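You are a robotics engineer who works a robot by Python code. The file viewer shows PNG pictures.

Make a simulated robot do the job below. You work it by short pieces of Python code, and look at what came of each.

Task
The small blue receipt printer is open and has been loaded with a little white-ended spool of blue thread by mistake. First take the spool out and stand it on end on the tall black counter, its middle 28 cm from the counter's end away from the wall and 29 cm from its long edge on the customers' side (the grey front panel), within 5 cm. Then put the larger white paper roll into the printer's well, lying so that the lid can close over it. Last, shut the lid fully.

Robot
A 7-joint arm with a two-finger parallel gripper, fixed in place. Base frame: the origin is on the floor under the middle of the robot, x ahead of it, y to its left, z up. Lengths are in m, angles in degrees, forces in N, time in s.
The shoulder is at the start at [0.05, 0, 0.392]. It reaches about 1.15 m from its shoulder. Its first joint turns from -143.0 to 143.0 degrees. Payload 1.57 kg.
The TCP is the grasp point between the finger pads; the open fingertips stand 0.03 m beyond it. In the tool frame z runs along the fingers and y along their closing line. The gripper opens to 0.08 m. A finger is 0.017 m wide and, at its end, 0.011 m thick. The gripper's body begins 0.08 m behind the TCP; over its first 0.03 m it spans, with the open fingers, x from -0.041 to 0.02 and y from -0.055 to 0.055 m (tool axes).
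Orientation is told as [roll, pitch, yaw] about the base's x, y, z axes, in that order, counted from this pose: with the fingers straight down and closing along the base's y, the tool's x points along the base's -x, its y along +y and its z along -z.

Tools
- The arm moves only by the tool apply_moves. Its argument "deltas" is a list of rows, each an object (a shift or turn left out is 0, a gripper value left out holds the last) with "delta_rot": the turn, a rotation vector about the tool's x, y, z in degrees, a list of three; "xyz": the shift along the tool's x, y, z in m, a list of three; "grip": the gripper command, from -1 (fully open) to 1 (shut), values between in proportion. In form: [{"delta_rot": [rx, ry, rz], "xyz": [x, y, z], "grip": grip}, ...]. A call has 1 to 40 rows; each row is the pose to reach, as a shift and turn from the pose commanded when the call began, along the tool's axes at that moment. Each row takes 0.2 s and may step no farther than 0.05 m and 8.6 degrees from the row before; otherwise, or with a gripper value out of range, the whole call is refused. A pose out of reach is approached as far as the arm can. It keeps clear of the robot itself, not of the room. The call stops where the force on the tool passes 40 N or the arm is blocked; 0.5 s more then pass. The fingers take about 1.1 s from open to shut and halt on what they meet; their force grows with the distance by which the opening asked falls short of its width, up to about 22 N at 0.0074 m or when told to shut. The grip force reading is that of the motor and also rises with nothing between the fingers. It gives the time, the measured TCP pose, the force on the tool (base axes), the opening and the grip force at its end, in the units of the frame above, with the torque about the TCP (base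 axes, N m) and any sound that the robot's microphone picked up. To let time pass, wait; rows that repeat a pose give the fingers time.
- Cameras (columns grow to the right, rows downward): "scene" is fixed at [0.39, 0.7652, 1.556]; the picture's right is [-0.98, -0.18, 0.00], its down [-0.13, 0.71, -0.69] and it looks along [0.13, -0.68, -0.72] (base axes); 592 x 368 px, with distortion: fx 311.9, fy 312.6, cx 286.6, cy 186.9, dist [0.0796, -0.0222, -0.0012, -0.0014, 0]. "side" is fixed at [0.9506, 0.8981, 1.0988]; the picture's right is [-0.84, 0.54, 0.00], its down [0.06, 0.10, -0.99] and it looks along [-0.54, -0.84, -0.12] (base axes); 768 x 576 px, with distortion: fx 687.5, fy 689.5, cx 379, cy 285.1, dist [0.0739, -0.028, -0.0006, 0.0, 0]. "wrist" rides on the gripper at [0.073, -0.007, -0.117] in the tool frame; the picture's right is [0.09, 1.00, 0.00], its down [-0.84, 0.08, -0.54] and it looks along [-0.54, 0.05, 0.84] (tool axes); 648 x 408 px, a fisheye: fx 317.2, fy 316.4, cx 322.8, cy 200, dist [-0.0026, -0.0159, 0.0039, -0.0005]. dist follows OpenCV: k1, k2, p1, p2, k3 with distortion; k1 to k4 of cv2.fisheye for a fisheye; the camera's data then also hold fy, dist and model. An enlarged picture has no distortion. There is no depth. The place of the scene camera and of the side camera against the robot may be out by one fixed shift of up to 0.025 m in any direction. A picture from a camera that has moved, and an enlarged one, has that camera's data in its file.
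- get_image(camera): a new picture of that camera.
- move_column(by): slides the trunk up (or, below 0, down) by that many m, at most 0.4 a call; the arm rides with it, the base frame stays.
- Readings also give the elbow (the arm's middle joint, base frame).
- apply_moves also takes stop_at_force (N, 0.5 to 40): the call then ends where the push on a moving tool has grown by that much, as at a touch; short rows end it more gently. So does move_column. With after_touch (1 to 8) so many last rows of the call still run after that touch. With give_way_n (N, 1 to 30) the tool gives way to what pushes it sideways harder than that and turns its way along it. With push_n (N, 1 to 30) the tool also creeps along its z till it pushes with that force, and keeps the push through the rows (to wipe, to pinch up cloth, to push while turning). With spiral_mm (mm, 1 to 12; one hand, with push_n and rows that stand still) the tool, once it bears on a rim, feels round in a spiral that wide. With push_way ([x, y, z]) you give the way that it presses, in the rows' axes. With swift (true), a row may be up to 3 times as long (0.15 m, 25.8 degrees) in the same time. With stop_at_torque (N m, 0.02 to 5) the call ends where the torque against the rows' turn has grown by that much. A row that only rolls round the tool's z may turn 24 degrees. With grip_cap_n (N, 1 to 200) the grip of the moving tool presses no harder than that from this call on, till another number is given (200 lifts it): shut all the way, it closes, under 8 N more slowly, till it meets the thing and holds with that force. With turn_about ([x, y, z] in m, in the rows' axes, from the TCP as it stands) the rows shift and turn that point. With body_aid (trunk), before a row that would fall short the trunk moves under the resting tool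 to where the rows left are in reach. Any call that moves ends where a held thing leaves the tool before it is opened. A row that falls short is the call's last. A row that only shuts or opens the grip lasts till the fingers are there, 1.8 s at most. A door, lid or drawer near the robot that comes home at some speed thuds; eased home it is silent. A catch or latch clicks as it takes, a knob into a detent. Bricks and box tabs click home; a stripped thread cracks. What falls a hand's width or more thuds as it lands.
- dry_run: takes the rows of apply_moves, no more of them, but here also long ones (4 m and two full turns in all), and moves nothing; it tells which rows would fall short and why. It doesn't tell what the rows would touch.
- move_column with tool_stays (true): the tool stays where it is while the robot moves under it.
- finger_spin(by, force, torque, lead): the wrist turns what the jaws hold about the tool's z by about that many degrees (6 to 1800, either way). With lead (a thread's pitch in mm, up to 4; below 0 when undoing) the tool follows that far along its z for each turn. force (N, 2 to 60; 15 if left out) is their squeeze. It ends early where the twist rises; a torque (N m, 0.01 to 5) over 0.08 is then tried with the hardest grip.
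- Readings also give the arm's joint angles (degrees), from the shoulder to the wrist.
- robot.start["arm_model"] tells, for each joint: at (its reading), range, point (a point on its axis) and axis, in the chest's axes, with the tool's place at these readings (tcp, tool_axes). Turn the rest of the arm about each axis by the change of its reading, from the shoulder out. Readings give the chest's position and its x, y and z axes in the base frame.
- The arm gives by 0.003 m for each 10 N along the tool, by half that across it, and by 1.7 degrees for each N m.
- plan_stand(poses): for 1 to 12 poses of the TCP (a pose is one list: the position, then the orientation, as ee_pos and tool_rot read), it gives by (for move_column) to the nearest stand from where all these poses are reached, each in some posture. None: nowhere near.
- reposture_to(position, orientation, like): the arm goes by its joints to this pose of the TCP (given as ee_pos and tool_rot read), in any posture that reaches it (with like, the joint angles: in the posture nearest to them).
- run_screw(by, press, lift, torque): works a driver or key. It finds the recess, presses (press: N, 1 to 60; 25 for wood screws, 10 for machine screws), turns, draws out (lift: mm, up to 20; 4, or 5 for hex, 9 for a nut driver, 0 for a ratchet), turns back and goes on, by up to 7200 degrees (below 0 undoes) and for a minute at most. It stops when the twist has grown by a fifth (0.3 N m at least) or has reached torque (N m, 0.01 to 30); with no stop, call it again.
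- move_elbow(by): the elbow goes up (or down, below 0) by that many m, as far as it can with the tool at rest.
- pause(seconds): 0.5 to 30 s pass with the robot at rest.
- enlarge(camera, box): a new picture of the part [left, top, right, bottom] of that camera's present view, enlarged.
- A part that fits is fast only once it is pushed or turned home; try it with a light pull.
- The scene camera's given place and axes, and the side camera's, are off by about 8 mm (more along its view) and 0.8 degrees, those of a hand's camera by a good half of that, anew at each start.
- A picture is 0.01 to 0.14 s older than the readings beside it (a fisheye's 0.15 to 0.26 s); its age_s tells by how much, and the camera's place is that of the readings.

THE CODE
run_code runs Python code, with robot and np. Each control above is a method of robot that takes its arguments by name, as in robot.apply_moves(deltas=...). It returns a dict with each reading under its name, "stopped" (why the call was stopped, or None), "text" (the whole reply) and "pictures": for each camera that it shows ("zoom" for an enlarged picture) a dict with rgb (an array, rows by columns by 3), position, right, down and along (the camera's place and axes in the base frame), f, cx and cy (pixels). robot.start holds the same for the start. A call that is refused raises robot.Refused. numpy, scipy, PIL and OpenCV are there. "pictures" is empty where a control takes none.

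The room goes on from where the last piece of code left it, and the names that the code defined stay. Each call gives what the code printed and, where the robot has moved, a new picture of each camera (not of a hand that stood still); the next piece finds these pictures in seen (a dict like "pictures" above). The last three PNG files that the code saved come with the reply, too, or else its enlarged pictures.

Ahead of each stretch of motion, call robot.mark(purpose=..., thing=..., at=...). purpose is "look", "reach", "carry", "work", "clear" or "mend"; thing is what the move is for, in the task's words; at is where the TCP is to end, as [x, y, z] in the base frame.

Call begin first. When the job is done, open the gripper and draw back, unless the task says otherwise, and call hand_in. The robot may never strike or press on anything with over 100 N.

Request:
begin()

```text
The code runs in /workdir/runs/start0.
time: 0.0
ee_pos: [0.2483, 0.2852, 0.7371]
tool_rot: [-0.1, 0.0, 0.1]
wrist_force: [-0.1, -0.5, 0.1]
wrist_torque: [-0.01, 0.01, -0.06]
gripper_width: 0.08
grip_force: 0.0
joint angles: [-43.0, -1.4, -6.6, 19.6, 13.6, 35.1, 45.6]
elbow: [0.0838, 0.1105, 1.0021]
trunk travel left (down, up): [-0.112, 0.098]
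chest position: [0.0003, 0.001, 0.477]
chest axes: [[1.0, 0.0, 0.0001], [0.0, 1.0, -0.002], [-0.0001, 0.002, 1.0]]
at 0 s; pictures: scene, wrist, side
```

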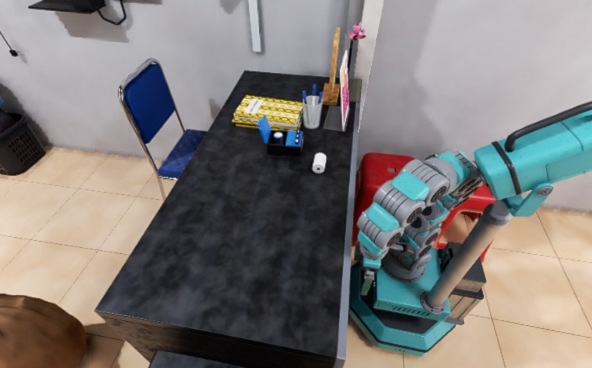

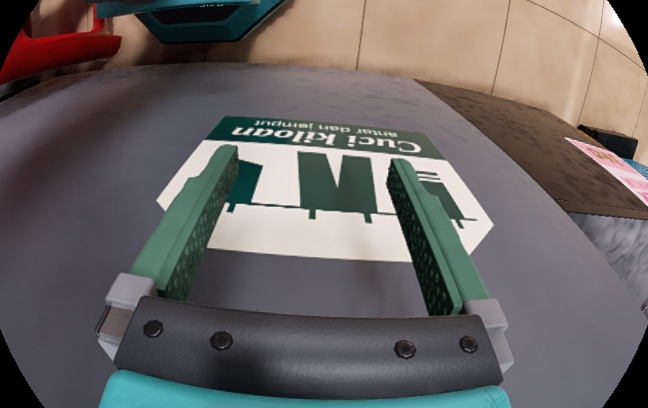

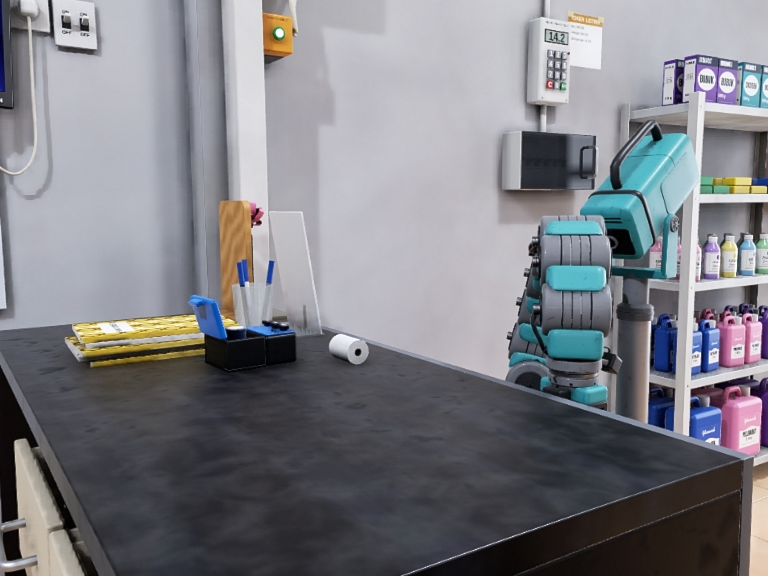

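```python
import json
s=robot.start
print({k:v for k,v in s.items() if k not in('pictures','text')})
for k,p in s['pictures'].items():
    print(k,{a:b for a,b in p.items() if a!='rgb'})
z1=robot.enlarge(camera='scene',box=[245,100,345,180])
z2=robot.enlarge(camera='side',box=[180,275,310,385])
z3=robot.enlarge(camera='side',box=[290,300,418,396])
for z in (z1,z2,z3):
    p=z['pictures']['zoom'];print(p['rgb'].shape,{a:b for a,b in p.items() if a!='rgb'})
```

```text
{'stopped': None, 'time': 0.0, 'ee_pos': [0.2483, 0.2852, 0.7371], 'tool_rot': [-0.1, 0.0, 0.1], 'wrist_force': [-0.1, -0.5, 0.1], 'wrist_torque': [-0.01, 0.01, -0.06], 'gripper_width': 0.08, 'grip_force': 0.0, 'joint angles': [-43.0, -1.4, -6.6, 19.6, 13.6, 35.1, 45.6], 'elbow': [0.0838, 0.1105, 1.0021], 'trunk travel left (down, up)': [-0.112, 0.098], 'chest position': [0.0003, 0.001, 0.477], 'chest axes': [[1.0, 0.0, 0.0001], [0.0, 1.0, -0.002], [-0.0001, 0.002, 1.0]], 'arm_model': {'at': [-42.98, -1.38, -6.55, 19.61, 13.59, 35.13, 45.62], 'range': [[-141.0, 141.0], [-24.0, 37.0], [-36.0, 36.0], [-17.0, 37.0], [-164.0, 164.0], [-39.0, 39.0], [-172.0, 172.0]], 'point': [[0.0501, -0.0008, -0.0847], [0.0463, -0.0048, 0.1441], [0.0332, -0.0061, 0.2872], [0.081, 0.1102, 0.523], [0.1295, 0.1598, 0.5422], [0.2483, 0.2816, 0.476], [0.2483, 0.2818, 0.416]], 'axis': [[-0.0001, 0.002, -1.0], [-2.0451, 2.1949, 0.0046], [1.4595, 1.3596, 0.1465], [-2.6081, 2.8966, -0.8984], [0.6736, 0.6893, 0.2668], [-2.1466, 2.0957, 0.0055], [-0.0002, 0.0025, -1.0]], 'slides': [False, False, False, False, False, False, False], 'tcp': [0.2483, 0.2822, 0.261], 'tool_axes': [[-1.0, -0.0011, 0.0002], [-0.0011, 1.0, 0.0025], [-0.0002, 0.0025, -1.0]]}}
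scene {'position': array([0.39  , 0.7652, 1.556 ]), 'right': array([-0.9831, -0.1832,  0.    ]), 'down': array([-0.132 ,  0.7083, -0.6934]), 'along': array([ 0.127 , -0.6817, -0.7205]), 'f': 311.9, 'cx': 286.6, 'cy': 186.9, 'fy': 312.6, 'dist': array([ 0.0796, -0.0222, -0.0012, -0.0014,  0.    ]), 'model': 'radial', 'age_s': 0.109}
wrist {'position': array([0.1747, 0.2777, 0.8536]), 'right': array([-0.0933,  0.9956, -0.0022]), 'down': array([0.837 , 0.0796, 0.5414]), 'along': array([ 0.5392,  0.0487, -0.8408]), 'f': 317.2, 'cx': 322.8, 'cy': 200.0, 'fy': 316.4, 'dist': array([-0.0026, -0.0159,  0.0039, -0.0005]), 'model': 'fisheye', 'age_s': 0.223}
side {'position': array([0.9506, 0.8981, 1.0988]), 'right': array([-0.8423,  0.539 ,  0.    ]), 'down': array([ 0.0642,  0.1004, -0.9929]), 'along': array([-0.5351, -0.8363, -0.1192]), 'f': 687.5, 'cx': 379.0, 'cy': 285.1, 'fy': 689.5, 'dist': array([ 0.0739, -0.028 , -0.0006,  0.    ,  0.    ]), 'model': 'radial', 'age_s': 0.101}
(373, 592, 3) {'position': array([0.39  , 0.7652, 1.556 ]), 'right': array([-0.9831, -0.1832,  0.    ]), 'down': array([-0.132 ,  0.7083, -0.6934]), 'along': array([ 0.127 , -0.6817, -0.7205]), 'f': 1469.4, 'cx': 256.2, 'cy': 405.5, 'age_s': 0.109}
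(576, 768, 3) {'position': array([0.9506, 0.8981, 1.0988]), 'right': array([-0.8423,  0.539 ,  0.    ]), 'down': array([ 0.0642,  0.1004, -0.9929]), 'along': array([-0.5351, -0.8363, -0.1192]), 'f': 3615.8, 'cx': 1085.0, 'cy': 53.0, 'age_s': 0.101}
(576, 768, 3) {'position': array([0.9506, 0.8981, 1.0988]), 'right': array([-0.8423,  0.539 ,  0.    ]), 'down': array([ 0.0642,  0.1004, -0.9929]), 'along': array([-0.5351, -0.8363, -0.1192]), 'f': 4129.4, 'cx': 533.6, 'cy': -88.2, 'age_s': 0.101}
at 0 s; pictures: 002_zoom.png, 003_zoom.png, 004_zoom.png
```

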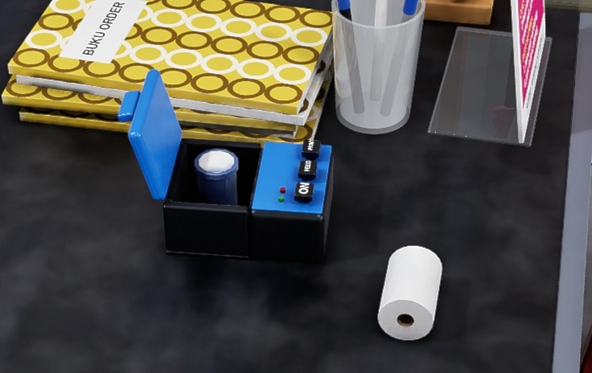

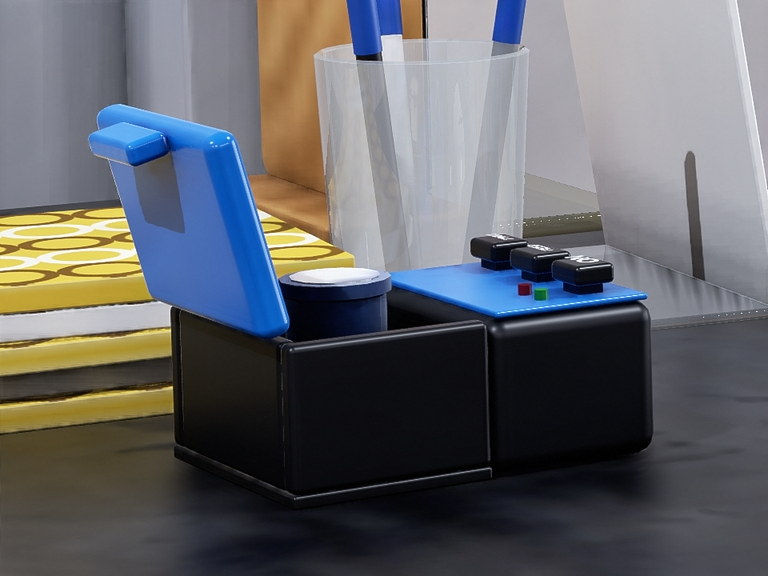

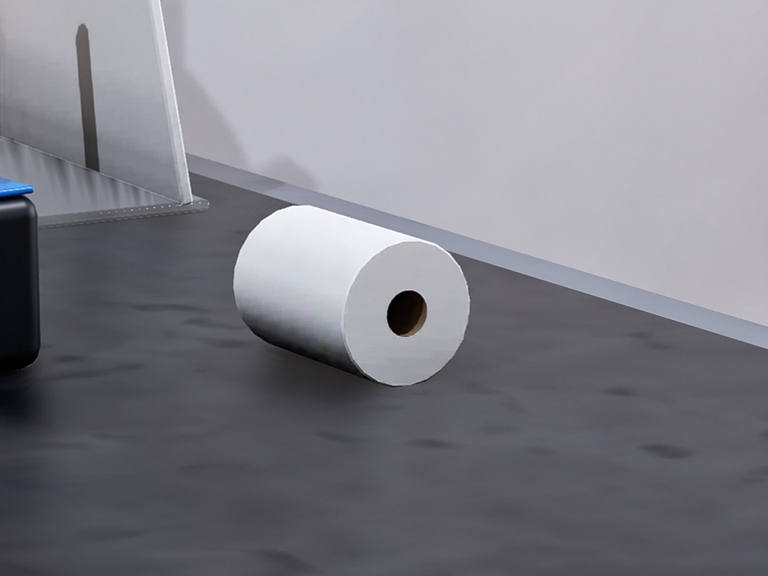

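```python
import cv2
from PIL import Image
from scipy.spatial.transform import Rotation as Rot
np.set_printoptions(precision=4,suppress=True)
def ray(p,u,v):
    fy=p.get('fy',p['f'])
    K=np.array([[p['f'],0,p['cx']],[0,fy,p['cy']],[0,0,1.]])
    pt=np.array([[[u,v]]],float)
    if p.get('model')=='fisheye': x,y=cv2.fisheye.undistortPoints(pt,K,np.array(p['dist']))[0,0]
    elif 'dist' in p: x,y=cv2.undistortPoints(pt,K,np.array(p['dist']))[0,0]
    else: x,y=(u-p['cx'])/p['f'],(v-p['cy'])/fy
    d=x*np.array(p['right'])+y*np.array(p['down'])+np.array(p['along'])
    return np.array(p['position']),d/np.linalg.norm(d)
def proj(p,P):
    P=np.atleast_2d(P).astype(float)-p['position']
    c=np.stack([P@p['right'],P@p['down'],P@p['along']],1)
    fy=p.get('fy',p['f'])
    K=np.array([[p['f'],0,p['cx']],[0,fy,p['cy']],[0,0,1.]])
    if p.get('model')=='fisheye': r=cv2.fisheye.projectPoints(c[None],np.zeros(3),np.zeros(3),K,np.array(p['dist']))[0]
    else: r=cv2.projectPoints(c,np.zeros(3),np.zeros(3),K,np.array(p.get('dist',np.zeros(5))))[0]
    return r.reshape(-1,2)
def onz(p,u,v,z):
    o,d=ray(p,u,v);return o+d*(z-o[2])/d[2]
def tri(*obs):
    A=np.zeros((3,3));b=np.zeros(3);rs=[]
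    for p,u,v in obs:
        o,d=ray(p,u,v);M=np.eye(3)-np.outer(d,d);A+=M;b+=M@o;rs.append((o,M))
    X=np.linalg.solve(A,b)
    return X,[round(float(np.linalg.norm(M@(X-o))),4) for o,M in rs]
Z1,Z2,Z3=[z['pictures']['zoom'] for z in (z1,z2,z3)]
S0=s['pictures']['scene'];D0=s['pictures']['side'];W0=s['pictures']['wrist']
print('roll end',tri((Z1,405,319),(Z3,407,313)))
print('spool top',tri((Z1,216,160),(Z2,334,275)))
print('printer panel corner near robot +y',tri((Z1,323,213),(Z2,647,295)))
print('panel corner well +y',tri((Z1,252,209),(Z2,497,314)))
print('well corner hinge +y top',tri((Z1,164,204),(Z2,288,346)))
print('bottom',tri((Z1,166,252),(Z2,295,507)))
print('green led',tri((Z1,282,199),(Z2,541,291)))
print('counter corner', tri((S0,345,361),(D0,752,457)))
z4=robot.enlarge(camera='scene',box=[290,305,390,368])
z5=robot.enlarge(camera='side',box=[640,410,768,506])
z6=robot.enlarge(camera='scene',box=[70,280,170,343])
Z4,Z5,Z6=[z['pictures']['zoom'] for z in (z4,z5,z6)]
```

```text
roll end (array([0.4258, 0.0195, 0.8736]), [0.0006, 0.0006])
spool top (array([ 0.5785, -0.0846,  0.9103]), [0.0007, 0.0007])
printer panel corner near robot +y (array([ 0.4947, -0.051 ,  0.9009]), [0.0014, 0.0014])
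panel corner well +y (array([ 0.5447, -0.0452,  0.9015]), [0.0012, 0.0012])
well corner hinge +y top (array([ 0.6081, -0.0415,  0.8998]), [0.0013, 0.0013])
bottom (array([ 0.6081, -0.0407,  0.8551]), [0.0006, 0.0006])
green led (array([ 0.5254, -0.0574,  0.9041]), [0.0015, 0.0015])
counter corner (array([0.3115, 0.5538, 0.8595]), [0.0029, 0.0029])
at 0 s; pictures: 005_zoom.png, 006_zoom.png, 007_zoom.png
```

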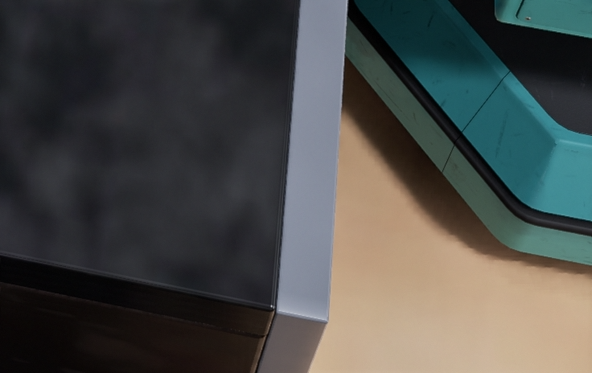

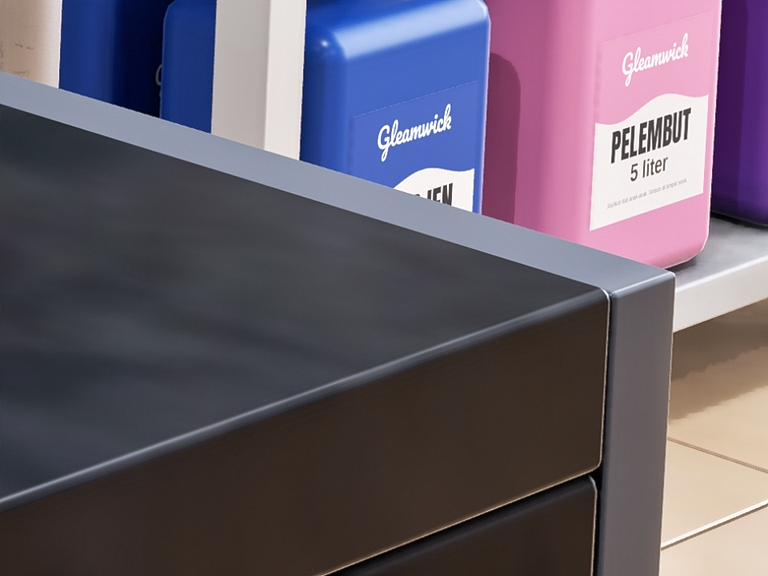

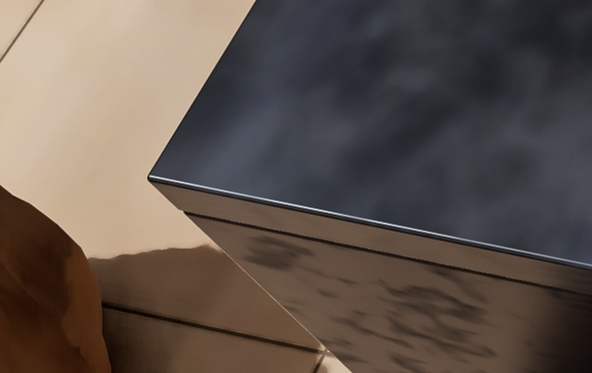

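```python
print(tri((Z4,328,320),(Z5,675,273)),tri((Z4,274,308),(Z5,609,293)))
zt=0.856
print('far corner',onz(Z6,149,177,zt),onz(Z4,328,320,zt),onz(Z4,347,0,zt),onz(S0,244,71,zt),onz(Z1,590,200,zt),onz(Z1,570,120,zt))
for n,uv in dict(a=(252,209),b=(323,213),c=(332,146),d=(263,142),e=(164,204),f=(181,141)).items(): print(n,onz(Z1,*uv,0.901))
print('lid top corner +y',tri((Z1,131,130),(Z2,228,135)), 'lid top -y',tri((Z1,154,70),(Z2,113,105)))
print('tcp in scene',proj(S0,s['ee_pos']),proj(D0,s['ee_pos']))
z7=robot.enlarge(camera='scene',box=[325,240,425,303])
z8=robot.enlarge(camera='side',box=[490,300,650,420])
z9=robot.enlarge(camera='scene',box=[250,112,320,158])
Z7,Z8,Z9=[z['pictures']['zoom'] for z in (z7,z8,z9)]
```

```text
(array([0.3097, 0.5528, 0.8603]), [0.0013, 0.0013]) (array([0.328 , 0.5525, 0.8607]), [0.0012, 0.0012])
far corner [0.8596 0.5507 0.856 ] [0.3087 0.5527 0.856 ] [0.3079 0.4391 0.856 ] [ 0.8514 -0.6087  0.856 ] [ 0.3026 -0.158   0.856 ] [ 0.3215 -0.2606  0.856 ]
a [ 0.5439 -0.0443  0.901 ]
b [ 0.4936 -0.0491  0.901 ]
c [ 0.4991 -0.1288  0.901 ]
d [ 0.5505 -0.1243  0.901 ]
e [ 0.6066 -0.0384  0.901 ]
f [ 0.6111 -0.1143  0.901 ]
lid top corner +y (array([ 0.6262, -0.0379,  0.9616]), [0.0009, 0.0009]) lid top -y (array([ 0.6305, -0.118 ,  0.9594]), [0.0013, 0.0013])
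tcp in scene [[366.0886 273.3487]] [[573.759  473.8678]]
at 0 s; pictures: 008_zoom.png, 009_zoom.png, 010_zoom.png
```

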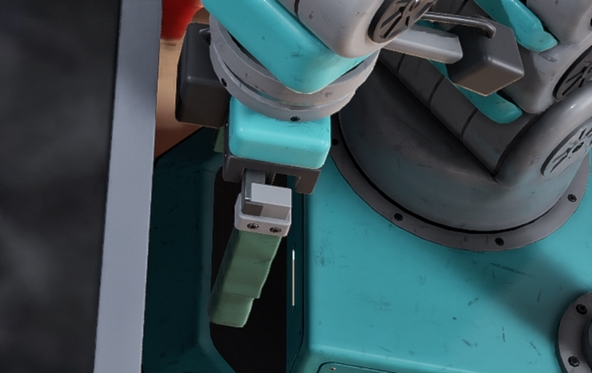

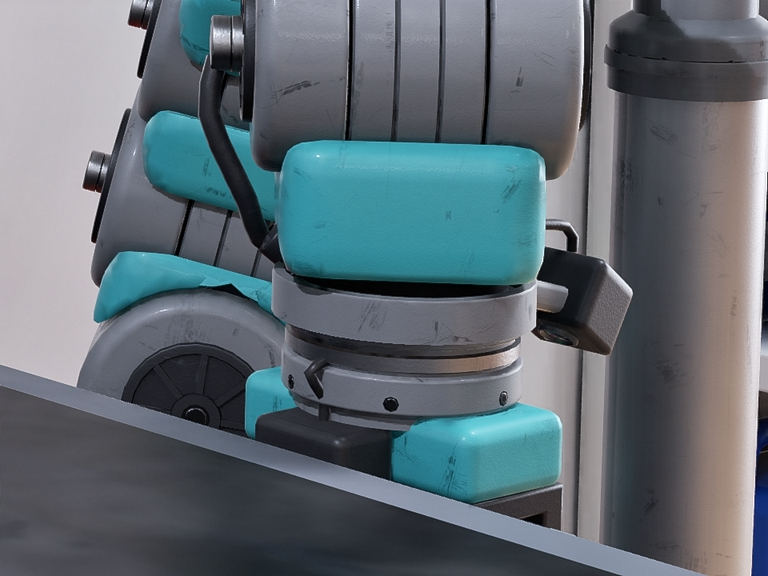

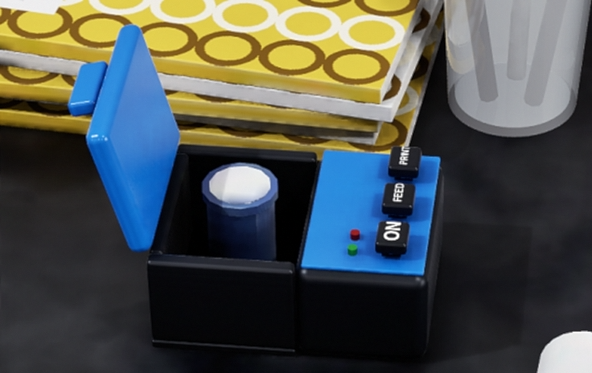

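```python
tcp=np.array(s['ee_pos'])
print('tip outer',proj(Z7,[tcp+[0.0085,0.051,-0.03],tcp+[-0.0085,0.051,-0.03]]))
print('cam in side',proj(Z8,W0['position']),proj(Z7,W0['position']))
# counter corner edge in the wrist picture
for uv in [(413,79),(480,133),(567,212),(640,292)]:
    o,d=ray(W0,*uv); print(uv,d,np.degrees(np.arctan2(d[1],d[0])))
print('expected az',np.degrees(np.arctan2(0.5528-0.2777,0.3097-0.1747)))
for uv in [(413,79),(300,65),(200,62),(100,66)]: print(onz(W0,*uv,0))
for yaw in (5,95,-85):
  print(yaw,robot.plan_stand(poses=[[0.578,-0.085,0.91,0,0,yaw],[0.578,-0.085,1.03,0,0,yaw],[0.598,0.272,0.91,0,0,yaw],[0.43,-0.01,0.89,0,0,yaw],[0.43,-0.01,1.0,0,0,yaw],[0.25,0.28,0.96,0,0,0]]))
zw=robot.enlarge(camera='wrist',box=[100,110,520,350])
```

```text
tip outer [[214.5114 322.805 ]
 [250.8227 329.0875]]
cam in side [[569.7794 381.6918]] [[466.2016  78.3799]]
(413, 79) [ 0.1449  0.2868 -0.947 ] 63.19670575946513
(480, 133) [ 0.2493  0.4964 -0.8315] 63.33705148137438
(567, 212) [ 0.3485  0.7339 -0.583 ] 64.60138754067039
(640, 292) [ 0.389   0.8776 -0.2803] 66.09416278944028
expected az 63.8613981510463
[0.3053 0.5362 0.    ]
[0.304  0.2274 0.    ]
[ 0.3025 -0.0522  0.    ]
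[ 0.2916 -0.4114  0.    ]
5 {'stopped': None, 'text': 'by: None', 'by': None, 'pictures': {}}
95 {'stopped': None, 'text': 'by: None', 'by': None, 'pictures': {}}
-85 {'stopped': None, 'text': 'by: None', 'by': None, 'pictures': {}}
at 0 s; pictures: scene, wrist, side, 014_zoom.png
```

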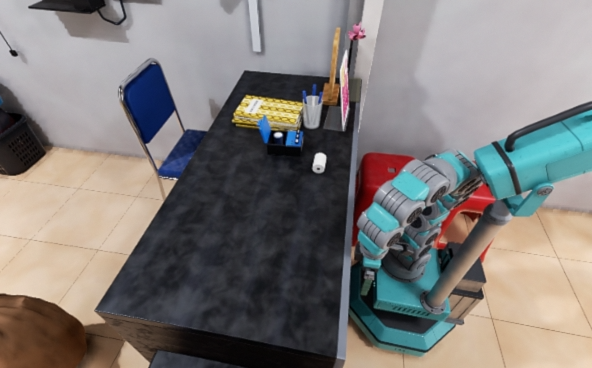

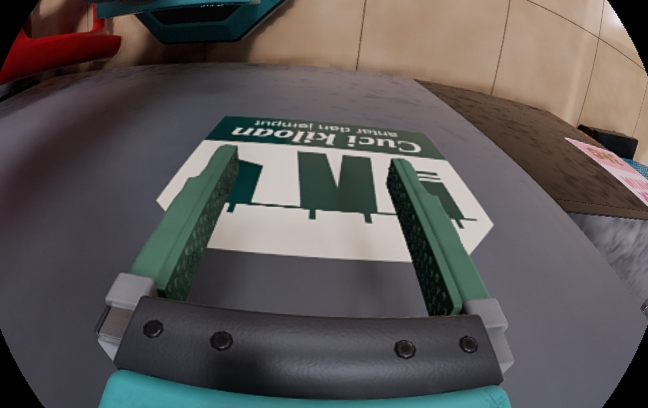

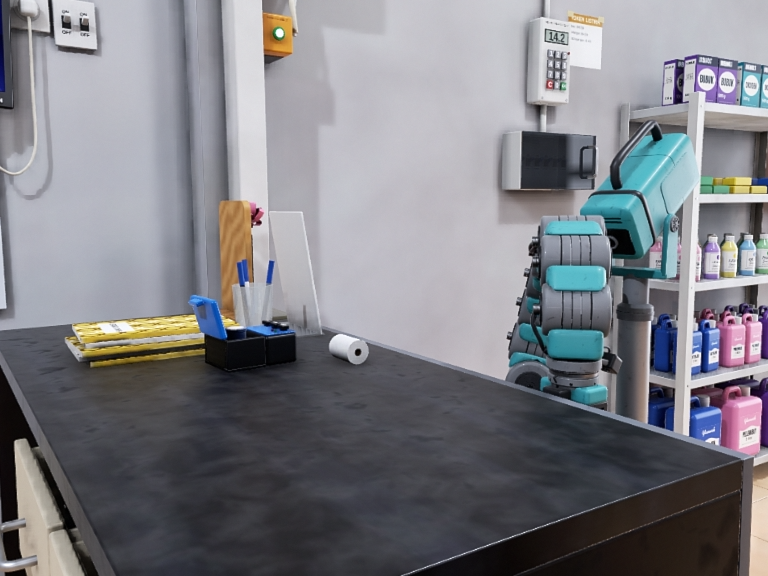

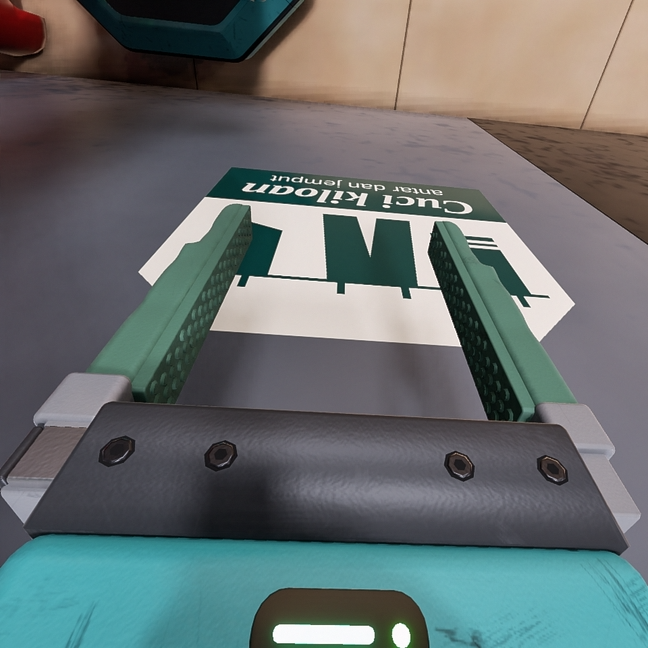

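```python
import time
t=time.time()
for P in [[0.578,-0.085,0.91],[0.578,-0.085,0.96],[0.578,-0.085,1.0],[0.598,0.272,0.91],[0.598,0.272,0.96],[0.43,-0.01,0.89],[0.43,-0.01,0.97],[0.25,0.28,0.92],[0.25,0.28,0.96]]:
    print(P,[(pitch,robot.plan_stand(poses=[P+[0,pitch,0]])['by']) for pitch in (0,-10,-20,-30,-45)],round(time.time()-t,1))
```

```text
[0.578, -0.085, 0.91] [(0, None), (-10, None), (-20, None), (-30, 0.0), (-45, 0.0)] 0.7
[0.578, -0.085, 0.96] [(0, None), (-10, None), (-20, None), (-30, None), (-45, 0.0)] 1.7
[0.578, -0.085, 1.0] [(0, None), (-10, None), (-20, None), (-30, None), (-45, 0.0)] 2.4
[0.598, 0.272, 0.91] [(0, None), (-10, None), (-20, None), (-30, None), (-45, 0.0)] 3.1
[0.598, 0.272, 0.96] [(0, None), (-10, None), (-20, None), (-30, None), (-45, 0.0)] 3.8
[0.43, -0.01, 0.89] [(0, None), (-10, None), (-20, 0.0), (-30, 0.0), (-45, 0.0)] 4.5
[0.43, -0.01, 0.97] [(0, None), (-10, None), (-20, None), (-30, 0.0), (-45, 0.0)] 5.3
[0.25, 0.28, 0.92] [(0, None), (-10, None), (-20, None), (-30, None), (-45, None)] 6.0
[0.25, 0.28, 0.96] [(0, None), (-10, None), (-20, None), (-30, None), (-45, None)] 6.7
at 0 s; pictures: scene, wrist, side
```

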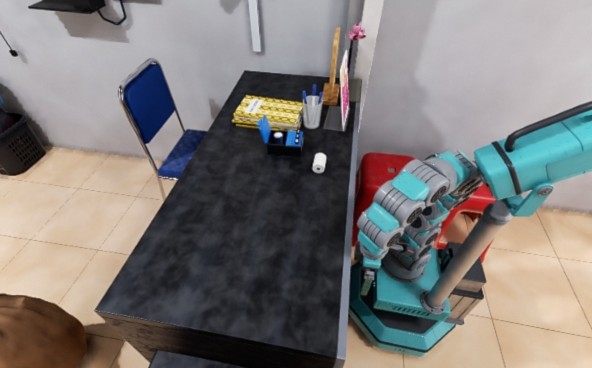

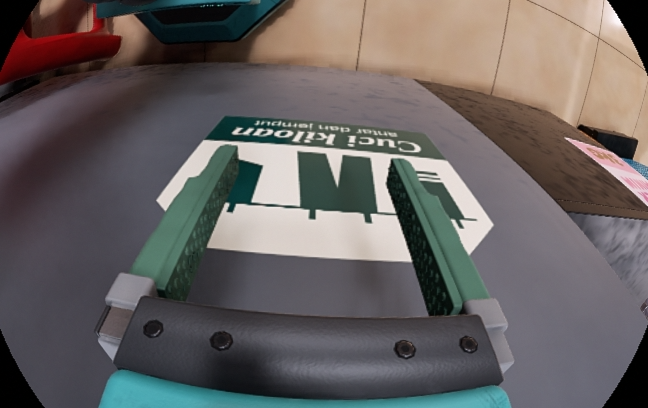

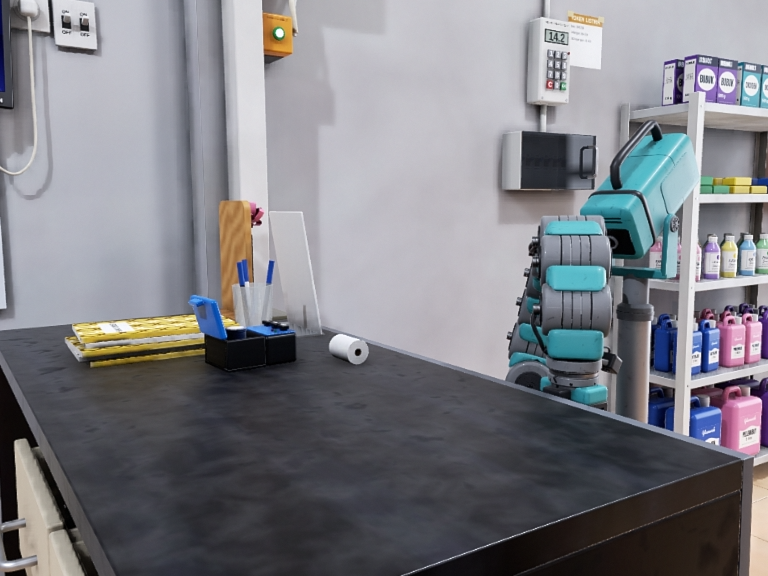

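```python
for P in [[0.578,-0.085,0.90],[0.578,-0.085,0.93],[0.578,-0.085,0.96],[0.578,-0.085,1.0],[0.598,0.272,0.91],[0.598,0.272,0.96],[0.43,-0.01,0.89],[0.43,-0.01,0.97],[0.25,0.28,0.92],[0.3,0.2,0.96]]:
    Q=[P[0],P[1],P[2]-0.095]
    print(P,[(pitch,robot.plan_stand(poses=[Q+[0,pitch,0]])['by']) for pitch in (0,-5,-10,-15,-20,-25,-30,-45)])
R0=np.diag([-1.,1,-1])
def Rof(rpy): return Rot.from_euler('xyz',rpy,degrees=True).as_matrix()@R0
def rpyof(R): return Rot.from_matrix(R@R0.T).as_euler('xyz',degrees=True)
def row(p0,Ra,p,Rb,g=None):
    r={'xyz':[float(a) for a in Ra.T@(np.array(p)-p0)],'delta_rot':[float(a) for a in Rot.from_matrix(Ra.T@Rb).as_rotvec(degrees=True)]}
    if g is not None:r['grip']=float(g)
    return r
p0=np.array(s['ee_pos']);Ra=Rof(s['tool_rot'])
r=robot.dry_run(deltas=[row(p0,Ra,p0+[0,0,0.04],Ra),row(p0,Ra,p0+[0,0,0.08],Ra),row(p0,Ra,p0+[0,0,0.12],Ra)])
print(r)
```

```text
[0.578, -0.085, 0.9] [(0, None), (-5, None), (-10, None), (-15, 0.0), (-20, 0.0), (-25, 0.0), (-30, 0.0), (-45, 0.0)]
[0.578, -0.085, 0.93] [(0, None), (-5, None), (-10, None), (-15, 0.0), (-20, 0.0), (-25, 0.0), (-30, 0.0), (-45, 0.0)]
[0.578, -0.085, 0.96] [(0, None), (-5, None), (-10, None), (-15, None), (-20, 0.0), (-25, 0.0), (-30, 0.0), (-45, 0.0)]
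[0.578, -0.085, 1.0] [(0, None), (-5, None), (-10, None), (-15, None), (-20, None), (-25, None), (-30, 0.0), (-45, 0.0)]
[0.598, 0.272, 0.91] [(0, None), (-5, None), (-10, None), (-15, None), (-20, None), (-25, 0.0), (-30, 0.0), (-45, 0.0)]
[0.598, 0.272, 0.96] [(0, None), (-5, None), (-10, None), (-15, None), (-20, None), (-25, None), (-30, 0.0), (-45, 0.0)]
[0.43, -0.01, 0.89] [(0, None), (-5, 0.0), (-10, 0.0), (-15, 0.0), (-20, 0.0), (-25, 0.0), (-30, 0.0), (-45, 0.0)]
[0.43, -0.01, 0.97] [(0, None), (-5, None), (-10, None), (-15, 0.0), (-20, 0.0), (-25, 0.0), (-30, 0.0), (-45, 0.0)]
[0.25, 0.28, 0.92] [(0, None), (-5, None), (-10, 0.0), (-15, 0.0), (-20, None), (-25, None), (-30, None), (-45, 0.0)]
[0.3, 0.2, 0.96] [(0, None), (-5, None), (-10, None), (-15, 0.0), (-20, 0.0), (-25, 0.0), (-30, None), (-45, None)]
{'stopped': None, 'text': 'would fall short: row 2, 3 (row 2: joint 6 at its end (1 is at the shoulder); short by 0.021 m and 0.0 degrees; no clear posture reaches the last pose from here; it does with the tool turned by [15.0, 0.0, 0.0] degrees about the base axes; with body_aid the robot looks for a place from which the rows are in reach)', 'would fall short': 'row 2, 3 (row 2: joint 6 at its end (1 is at the shoulder); short by 0.021 m and 0.0 degrees; no clear posture reaches the last pose from here; it does with the tool turned by [15.0, 0.0, 0.0] degrees about the base axes; with body_aid the robot looks for a place from which the rows are in reach)', 'pictures': {}}
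at 0 s; pictures: scene, wrist, side
```

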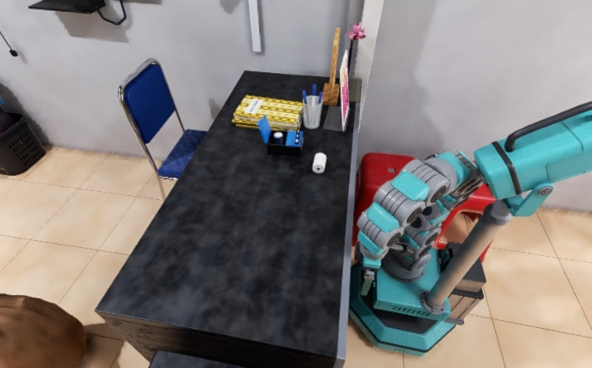

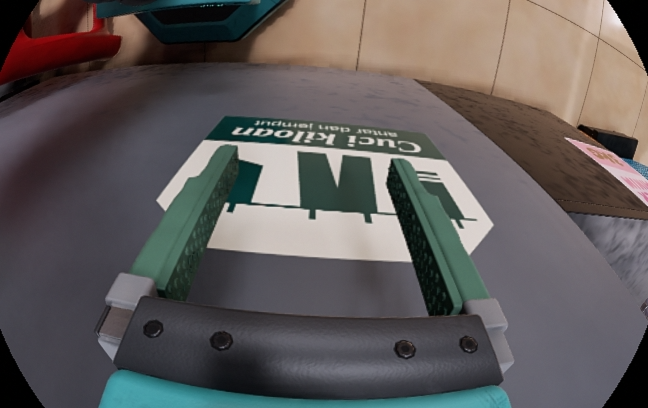

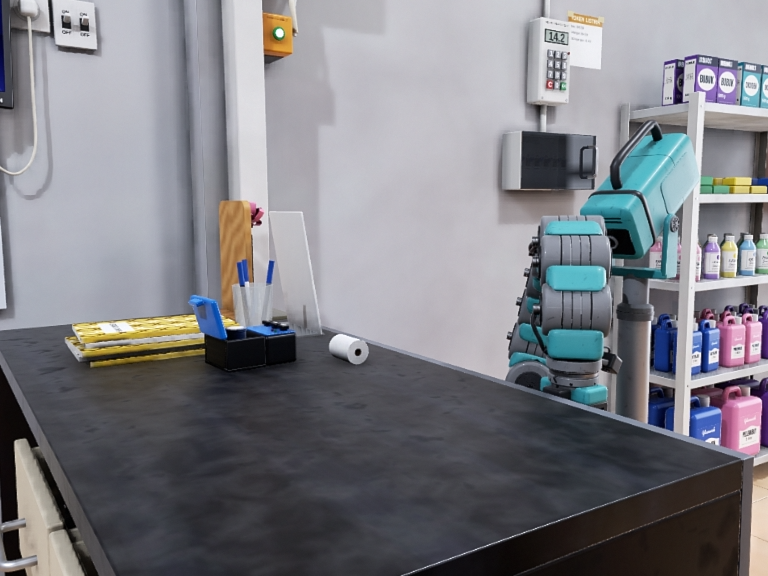

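```python
from scipy.optimize import least_squares
AM=s['arm_model'];q0=np.array(AM['at']);QR=np.array(AM['range']);AP=np.array(AM['point']);AA=np.array(AM['axis'])
CH=np.array(s['chest position']);CA=np.array(s['chest axes']).T
def fk(q,lift=0.0):
    T=np.eye(4);pts=[]
    for i in range(7):
        pts.append((T@np.r_[AP[i],1])[:3])
        R=Rot.from_rotvec(AA[i]*np.radians(q[i]-q0[i])).as_matrix()
        M=np.eye(4);M[:3,:3]=R;M[:3,3]=AP[i]-R@AP[i];T=T@M
    p=(T@np.r_[AM['tcp'],1])[:3];R=T[:3,:3]@np.array(AM['tool_axes']).T
    f=lambda x:CH+[0,0,lift]+CA@x
    return f(p),CA@R,np.array([f(x) for x in pts])
def ik(p,R,qs,lift=0.0):
    def e(q):
        a,b,_=fk(q,lift)
        return np.r_[(a-p)*1000,Rot.from_matrix(b@R.T).as_rotvec(degrees=True)*3,(q-qs)*0.01*np.array([1,3,3,4,1,3,1])]
    r=least_squares(e,np.clip(qs,QR[:,0]+1e-3,QR[:,1]-1e-3),bounds=(QR[:,0],QR[:,1]))
    return r.x,np.linalg.norm(r.fun[:6])
print(fk(q0))
za=robot.enlarge(camera='scene',box=[230,15,400,185])
zb=robot.enlarge(camera='side',box=[150,190,400,380])
ZA,ZB=za['pictures']['zoom'],zb['pictures']['zoom']
```

```text
(array([0.2486, 0.2837, 0.7375]), array([[-1.    , -0.0011, -0.0001],
       [-0.0011,  1.    ,  0.0005],
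       [ 0.0001,  0.0005, -1.    ]]), array([[ 0.0504,  0.    ,  0.3923],
       [ 0.0466, -0.0035,  0.6211],
       [ 0.0335, -0.0045,  0.7642],
       [ 0.0812,  0.1122,  0.9998],
       [ 0.1297,  0.1619,  1.0189],
       [ 0.2486,  0.2836,  0.9525],
       [ 0.2486,  0.2836,  0.8925]]))
at 0 s; pictures: 144_zoom.png, 145_zoom.png
```

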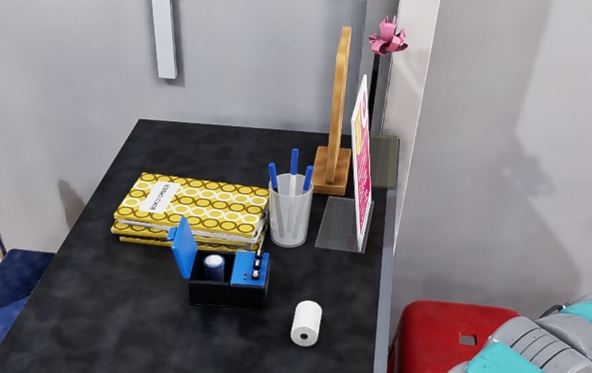

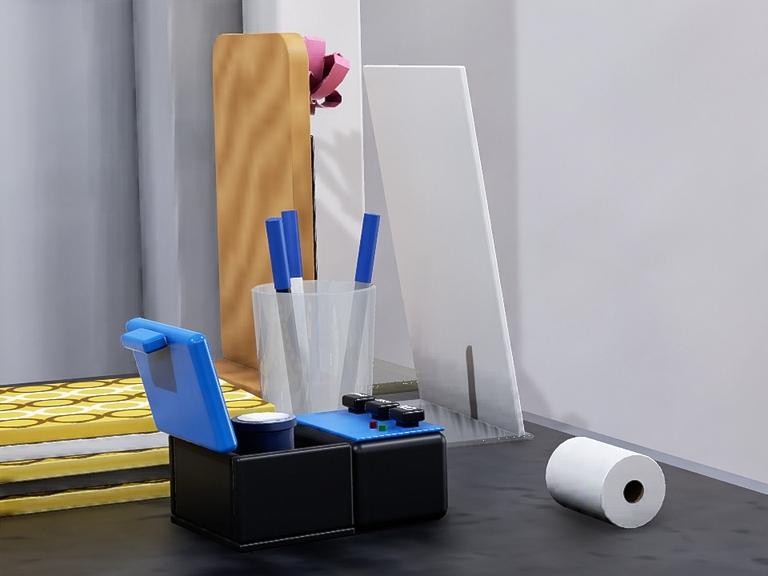

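```python
print('sign top near',tri((ZA,353,120),(ZB,463,67)),'bottom near',tri((ZA,361,250),(ZB,524,436)))
print('pens',tri((ZA,310,167),(ZB,372,214)),tri((ZA,272,165),(ZB,273,219)))
print('ON btn',tri((Z9,393,231),(Z2,584,262)))
X,_=tri((Z1,405,319),(Z3,407,313));dep=(X-Z3['position'])@Z3['along'];print('roll dia',(386-241)*dep/Z3['f'])
print('roll far top',tri((Z1,414,246),(Z3,300,205)),'near top',tri((Z1,407,299),(Z3,411,241)))
X,_=tri((Z9,240,186),(Z2,334,279));dep=(X-Z2['position'])@Z2['along'];print('spool',X,(391-278)*dep/Z2['f']*0.98)
dep=(X-Z9['position'])@Z9['along'];print((278-202)*dep/Z9['f'],(275-207)*dep/Z9['f'])
for n,uv in dict(in1=(162,253),in2=(295,263),in3=(316,160),in4=(188,154),o1=(148,260),o2=(296,271),o3=(317,152),o4=(178,145)).items(): print(n,onz(Z9,*uv,0.900))
```

```text
sign top near (array([ 0.3971, -0.2245,  1.0812]), [0.0001, 0.0001]) bottom near (array([ 0.3563, -0.2294,  0.8545]), [0.0, 0.0])
pens (array([ 0.4537, -0.2321,  0.9961]), [0.0002, 0.0002]) (array([ 0.5139, -0.2311,  0.9951]), [0.0012, 0.0012])
ON btn (array([ 0.5097, -0.0631,  0.9108]), [0.0006, 0.0006])
roll dia 0.036604679417088115
roll far top (array([ 0.4267, -0.0345,  0.893 ]), [0.0, 0.0]) near top (array([0.4255, 0.0205, 0.8924]), [0.0003, 0.0003])
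spool [ 0.5783 -0.0844  0.9089] 0.03196014582869813
0.03180224463372803 0.02845463993544087
in1 [ 0.6023 -0.0443  0.9   ]
in2 [ 0.5473 -0.0479  0.9   ]
in3 [ 0.5516 -0.1188  0.9   ]
in4 [ 0.6065 -0.1129  0.9   ]
o1 [ 0.607  -0.0388  0.9   ]
o2 [ 0.5459 -0.0428  0.9   ]
o3 [ 0.5523 -0.1245  0.9   ]
o4 [ 0.6122 -0.1185  0.9   ]
at 0 s; pictures: none, as the robot has not moved
```

```python
from scipy.interpolate import PchipInterpolator
def pose(r): return np.array(r['ee_pos']),Rof(r['tool_rot'])
def mkpath(p0,Ra,wps,step=0.035,astep=6.0,g0=None,g1=None,nmin=3):
    P=np.array([p0]+[w[0] for w in wps],float)
    V=np.array([np.zeros(3)]+[Rot.from_matrix(w[1]@Ra.T).as_rotvec(degrees=True) for w in wps])
    d=np.maximum(np.linalg.norm(np.diff(P,axis=0),axis=1)/step,np.linalg.norm(np.diff(V,axis=0),axis=1)/astep)
    u=np.r_[0,np.cumsum(d)];L=u[-1]
    fp,fv=PchipInterpolator(u,P),PchipInterpolator(u,V)
    n=max(nmin,int(np.ceil(L+1.6)))
    w=np.minimum(1,np.minimum(np.arange(1,n+1),np.arange(n,0,-1))/2.5);t=np.cumsum(w)/w.sum()
    out=[]
    for a in t:
        g=None if g1 is None else (g1 if g0 is None else g0+(g1-g0)*a)
        out.append((fp(a*L),Rot.from_rotvec(fv(a*L),degrees=True).as_matrix()@Ra,g))
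    return out
def rows(p0,Ra,path): return [row(p0,Ra,p,R,g) for p,R,g in path]
def G(w): return 1-2*w/0.08
def show(r): print(r['text'])
robot.mark(purpose='reach',thing='spool of blue thread',at=[0.248,0.285,0.835])
r=robot.move_column(by=0.097);show(r)
cp,cR=pose(r)
Rg=Rof([0,-30,4.5])
wps=[([0.255,0.285,0.915],Rof([13,-13,0])),([0.36,0.19,0.965],Rof([10,-25,2])),([0.48,0.02,0.985],Rof([3,-29,4])),([0.535,-0.087,0.975],Rg)]
path=mkpath(cp,cR,wps,g1=G(0.041))
print(len(path),robot.dry_run(deltas=rows(cp,cR,path))['text'])
q=q0.copy()
for p,R,g in path:
    q,e=ik(p,R,q,0.097);print(p,q.round(0),round(e,1),fk(q,0.097)[2][[2,3,5]].round(2).tolist())
```

```text
time: 1.7
ee_pos: [0.2485, 0.2848, 0.8343]
tool_rot: [-0.2, 0.0, 0.1]
wrist_force: [0.1, -0.4, -0.7]
wrist_torque: [-0.01, -0.03, -0.01]
gripper_width: 0.08
grip_force: 0.0
joint angles: [-42.9, -1.4, -6.6, 19.6, 13.7, 35.2, 45.6]
elbow: [0.0836, 0.1148, 1.0939]
trunk travel left (down, up): [-0.209, 0.001]
chest position: [0.0004, 0.0012, 0.5738]
chest axes: [[1.0, 0.0, 0.0001], [0.0, 1.0, -0.002], [-0.0001, 0.002, 1.0]]
19 every row is in reach
[0.2486 0.2849 0.8466] [-43.  -2.  -6.  20.  14.  35.  45.] 0.0 [[0.03, -0.01, 0.86], [0.07, 0.1, 1.1], [0.24, 0.28, 1.06]]
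[0.2496 0.285  0.87  ] [-42.  -3.  -6.  19.  14.  34.  45.] 0.0 [[0.02, -0.01, 0.86], [0.06, 0.09, 1.11], [0.23, 0.26, 1.08]]
[0.2518 0.285  0.8955] [-42.  -4.  -6.  19.  14.  34.  44.] 0.0 [[0.02, -0.02, 0.86], [0.05, 0.07, 1.11], [0.22, 0.24, 1.1]]
[0.255  0.285  0.9151] [-42.  -5.  -6.  19.  13.  33.  44.] 0.0 [[0.02, -0.02, 0.86], [0.04, 0.06, 1.11], [0.21, 0.24, 1.12]]
[0.2671 0.2768 0.9302] [-41.  -5.  -6.  18.  11.  34.  42.] 0.0 [[0.01, -0.02, 0.86], [0.03, 0.06, 1.11], [0.21, 0.23, 1.13]]
[0.2914 0.2563 0.9434] [-38.  -5.  -5.  18.   9.  34.  38.] 0.0 [[0.01, -0.02, 0.86], [0.04, 0.05, 1.11], [0.22, 0.21, 1.14]]
[0.3211 0.2291 0.9543] [-34.  -5.  -4.  18.   6.  33.  32.] 0.0 [[0.01, -0.02, 0.86], [0.05, 0.04, 1.11], [0.24, 0.19, 1.15]]
[0.3496 0.2011 0.9624] [-30.  -5.  -2.  17.   3.  33.  27.] 0.0 [[0.01, -0.01, 0.86], [0.06, 0.04, 1.11], [0.26, 0.16, 1.15]]
[0.3719 0.1763 0.9679] [-26.  -5.  -1.  17.   1.  33.  23.] 0.0 [[0.01, -0.01, 0.86], [0.07, 0.03, 1.11], [0.28, 0.14, 1.16]]
[0.3927 0.1506 0.9727] [-23.  -4.  -0.  16.  -1.  33.  18.] 0.0 [[0.01, -0.01, 0.86], [0.08, 0.02, 1.11], [0.3, 0.11, 1.16]]
[0.4129 0.1236 0.977 ] [-20.  -4.   1.  16.  -3.  34.  14.] 0.0 [[0.01, -0.0, 0.86], [0.09, 0.02, 1.11], [0.32, 0.09, 1.17]]
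[0.4325 0.0956 0.9806] [-17.  -4.   2.  15.  -4.  34.  10.] 0.0 [[0.02, -0.0, 0.86], [0.1, 0.01, 1.11], [0.33, 0.07, 1.17]]
[0.4512 0.067  0.9832] [-14.  -3.   3.  14.  -6.  34.   6.] 0.0 [[0.02, 0.0, 0.86], [0.12, 0.0, 1.11], [0.35, 0.04, 1.17]]
[0.4692 0.0381 0.9847] [-11.  -2.   4.  13.  -7.  35.   1.] 0.0 [[0.03, 0.0, 0.86], [0.13, -0.01, 1.11], [0.37, 0.02, 1.17]]
[0.4863 0.0092 0.9849] [-8. -2.  5. 13. -8. 35. -3.] 0.0 [[0.03, 0.01, 0.86], [0.15, -0.02, 1.1], [0.38, -0.01, 1.17]]
[ 0.5024 -0.0202  0.9833] [-5. -1.  5. 12. -9. 35. -7.] 0.0 [[0.04, 0.01, 0.86], [0.17, -0.03, 1.09], [0.4, -0.03, 1.17]]
[ 0.5177 -0.0503  0.9803] [ -2.   0.   6.  11.  -9.  35. -11.] 0.0 [[0.05, 0.01, 0.86], [0.18, -0.04, 1.09], [0.41, -0.06, 1.17]]
[ 0.5294 -0.0747  0.9769] [ -0.   1.   7.  10.  -9.  36. -14.] 0.0 [[0.05, 0.01, 0.86], [0.2, -0.04, 1.08], [0.42, -0.08, 1.16]]
[ 0.535 -0.087  0.975] [  1.   1.   7.   9.  -9.  36. -15.] 0.0 [[0.06, 0.01, 0.86], [0.2, -0.05, 1.08], [0.43, -0.1, 1.16]]
at 2 s; pictures: scene, wrist, side
```

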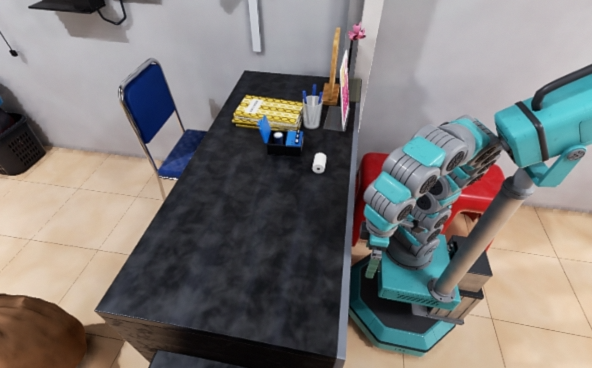

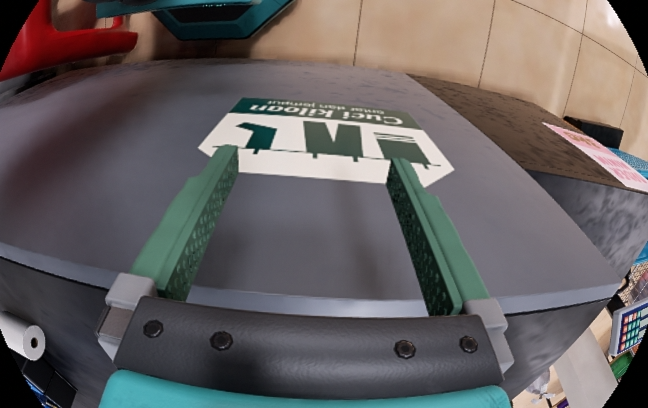

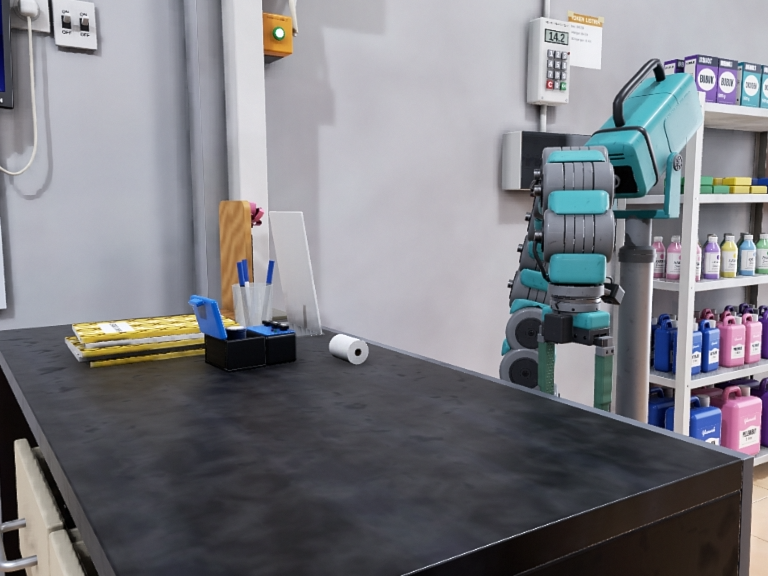

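```python
W1=seen['wrist']
print('corner by wrist',onz(W1,619,284,0.857), 'roll end',onz(W1,34,343,0.874))
def go(wps,check=True,kw={},**a):
    global cp,cR,last
    path=mkpath(cp,cR,wps,**a);rs=rows(cp,cR,path)
    if check:
        t=robot.dry_run(deltas=rs)['text']
        if 'every row' not in t: print('NOT MOVED',t);return None
    r=robot.apply_moves(deltas=rs,**kw);last=r;show(r)
    if r['stopped']: cp,cR=pose(r)
    else: cp,cR=np.array(path[-1][0]),path[-1][1]
    return r
robot.mark(purpose='reach',thing='spool of blue thread',at=[0.535,-0.087,0.975])
r=go(wps,g0=-1,g1=G(0.041))
```

```text
corner by wrist [0.2881 0.5098 0.857 ] roll end [0.4079 0.031  0.874 ]
time: 7.5
ee_pos: [0.535, -0.0885, 0.9742]
tool_rot: [0.4, -29.9, 4.2]
wrist_force: [0.5, -0.1, 0.9]
wrist_torque: [0.01, -0.04, 0.02]
gripper_width: 0.042
grip_force: 0.3
joint angles: [-31.3, -0.4, 15.6, 10.2, -41.0, 33.8, -3.1]
elbow: [0.1909, -0.1043, 1.0954]
joints allow a turn about the tool's z of: [180.0, -180.0]
trunk travel left (down, up): [-0.209, 0.001]
chest position: [0.0008, -0.0003, 0.5743]
chest axes: [[1.0, 0.0, -0.0007], [0.0, 1.0, -0.0004], [0.0007, 0.0004, 1.0]]
at 8 s; pictures: scene, wrist, side
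```

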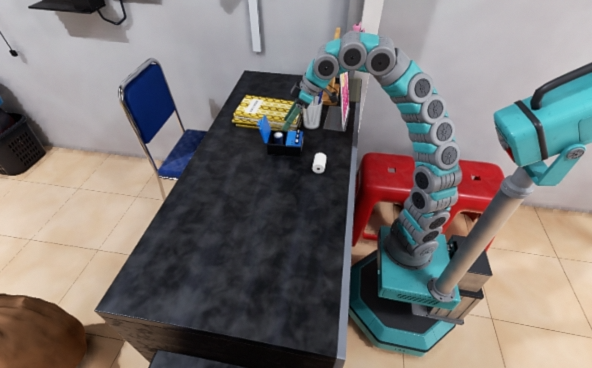

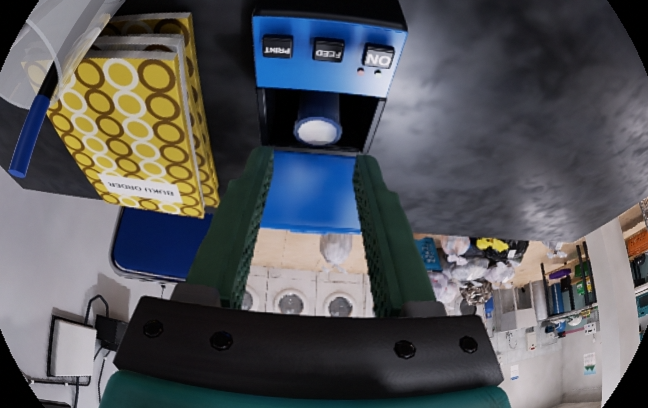

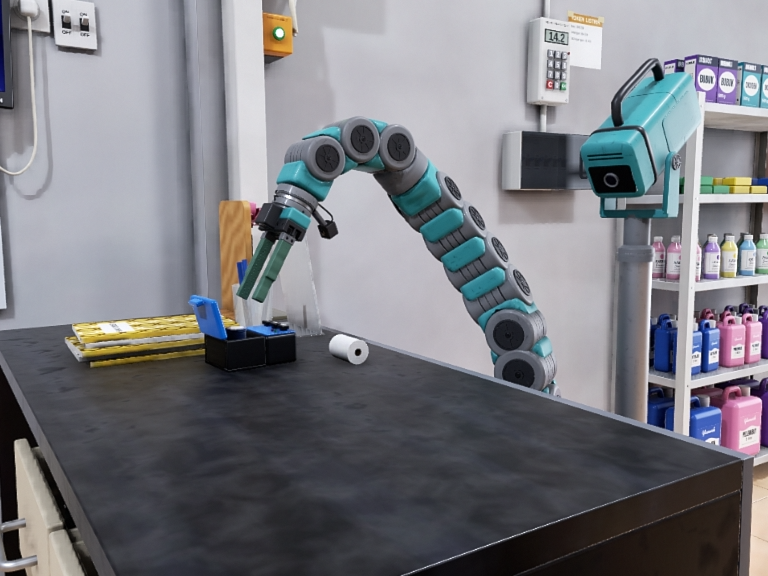

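```python
W2=seen['wrist']
A1=robot.enlarge(camera='wrist',box=[225,5,425,205])['pictures']['zoom']
A2=robot.enlarge(camera='side',box=[180,265,320,375])['pictures']['zoom']
A3=robot.enlarge(camera='scene',box=[245,100,335,158])['pictures']['zoom']
```

```text
at 8 s; pictures: 152_zoom.png, 153_zoom.png, 154_zoom.png
```

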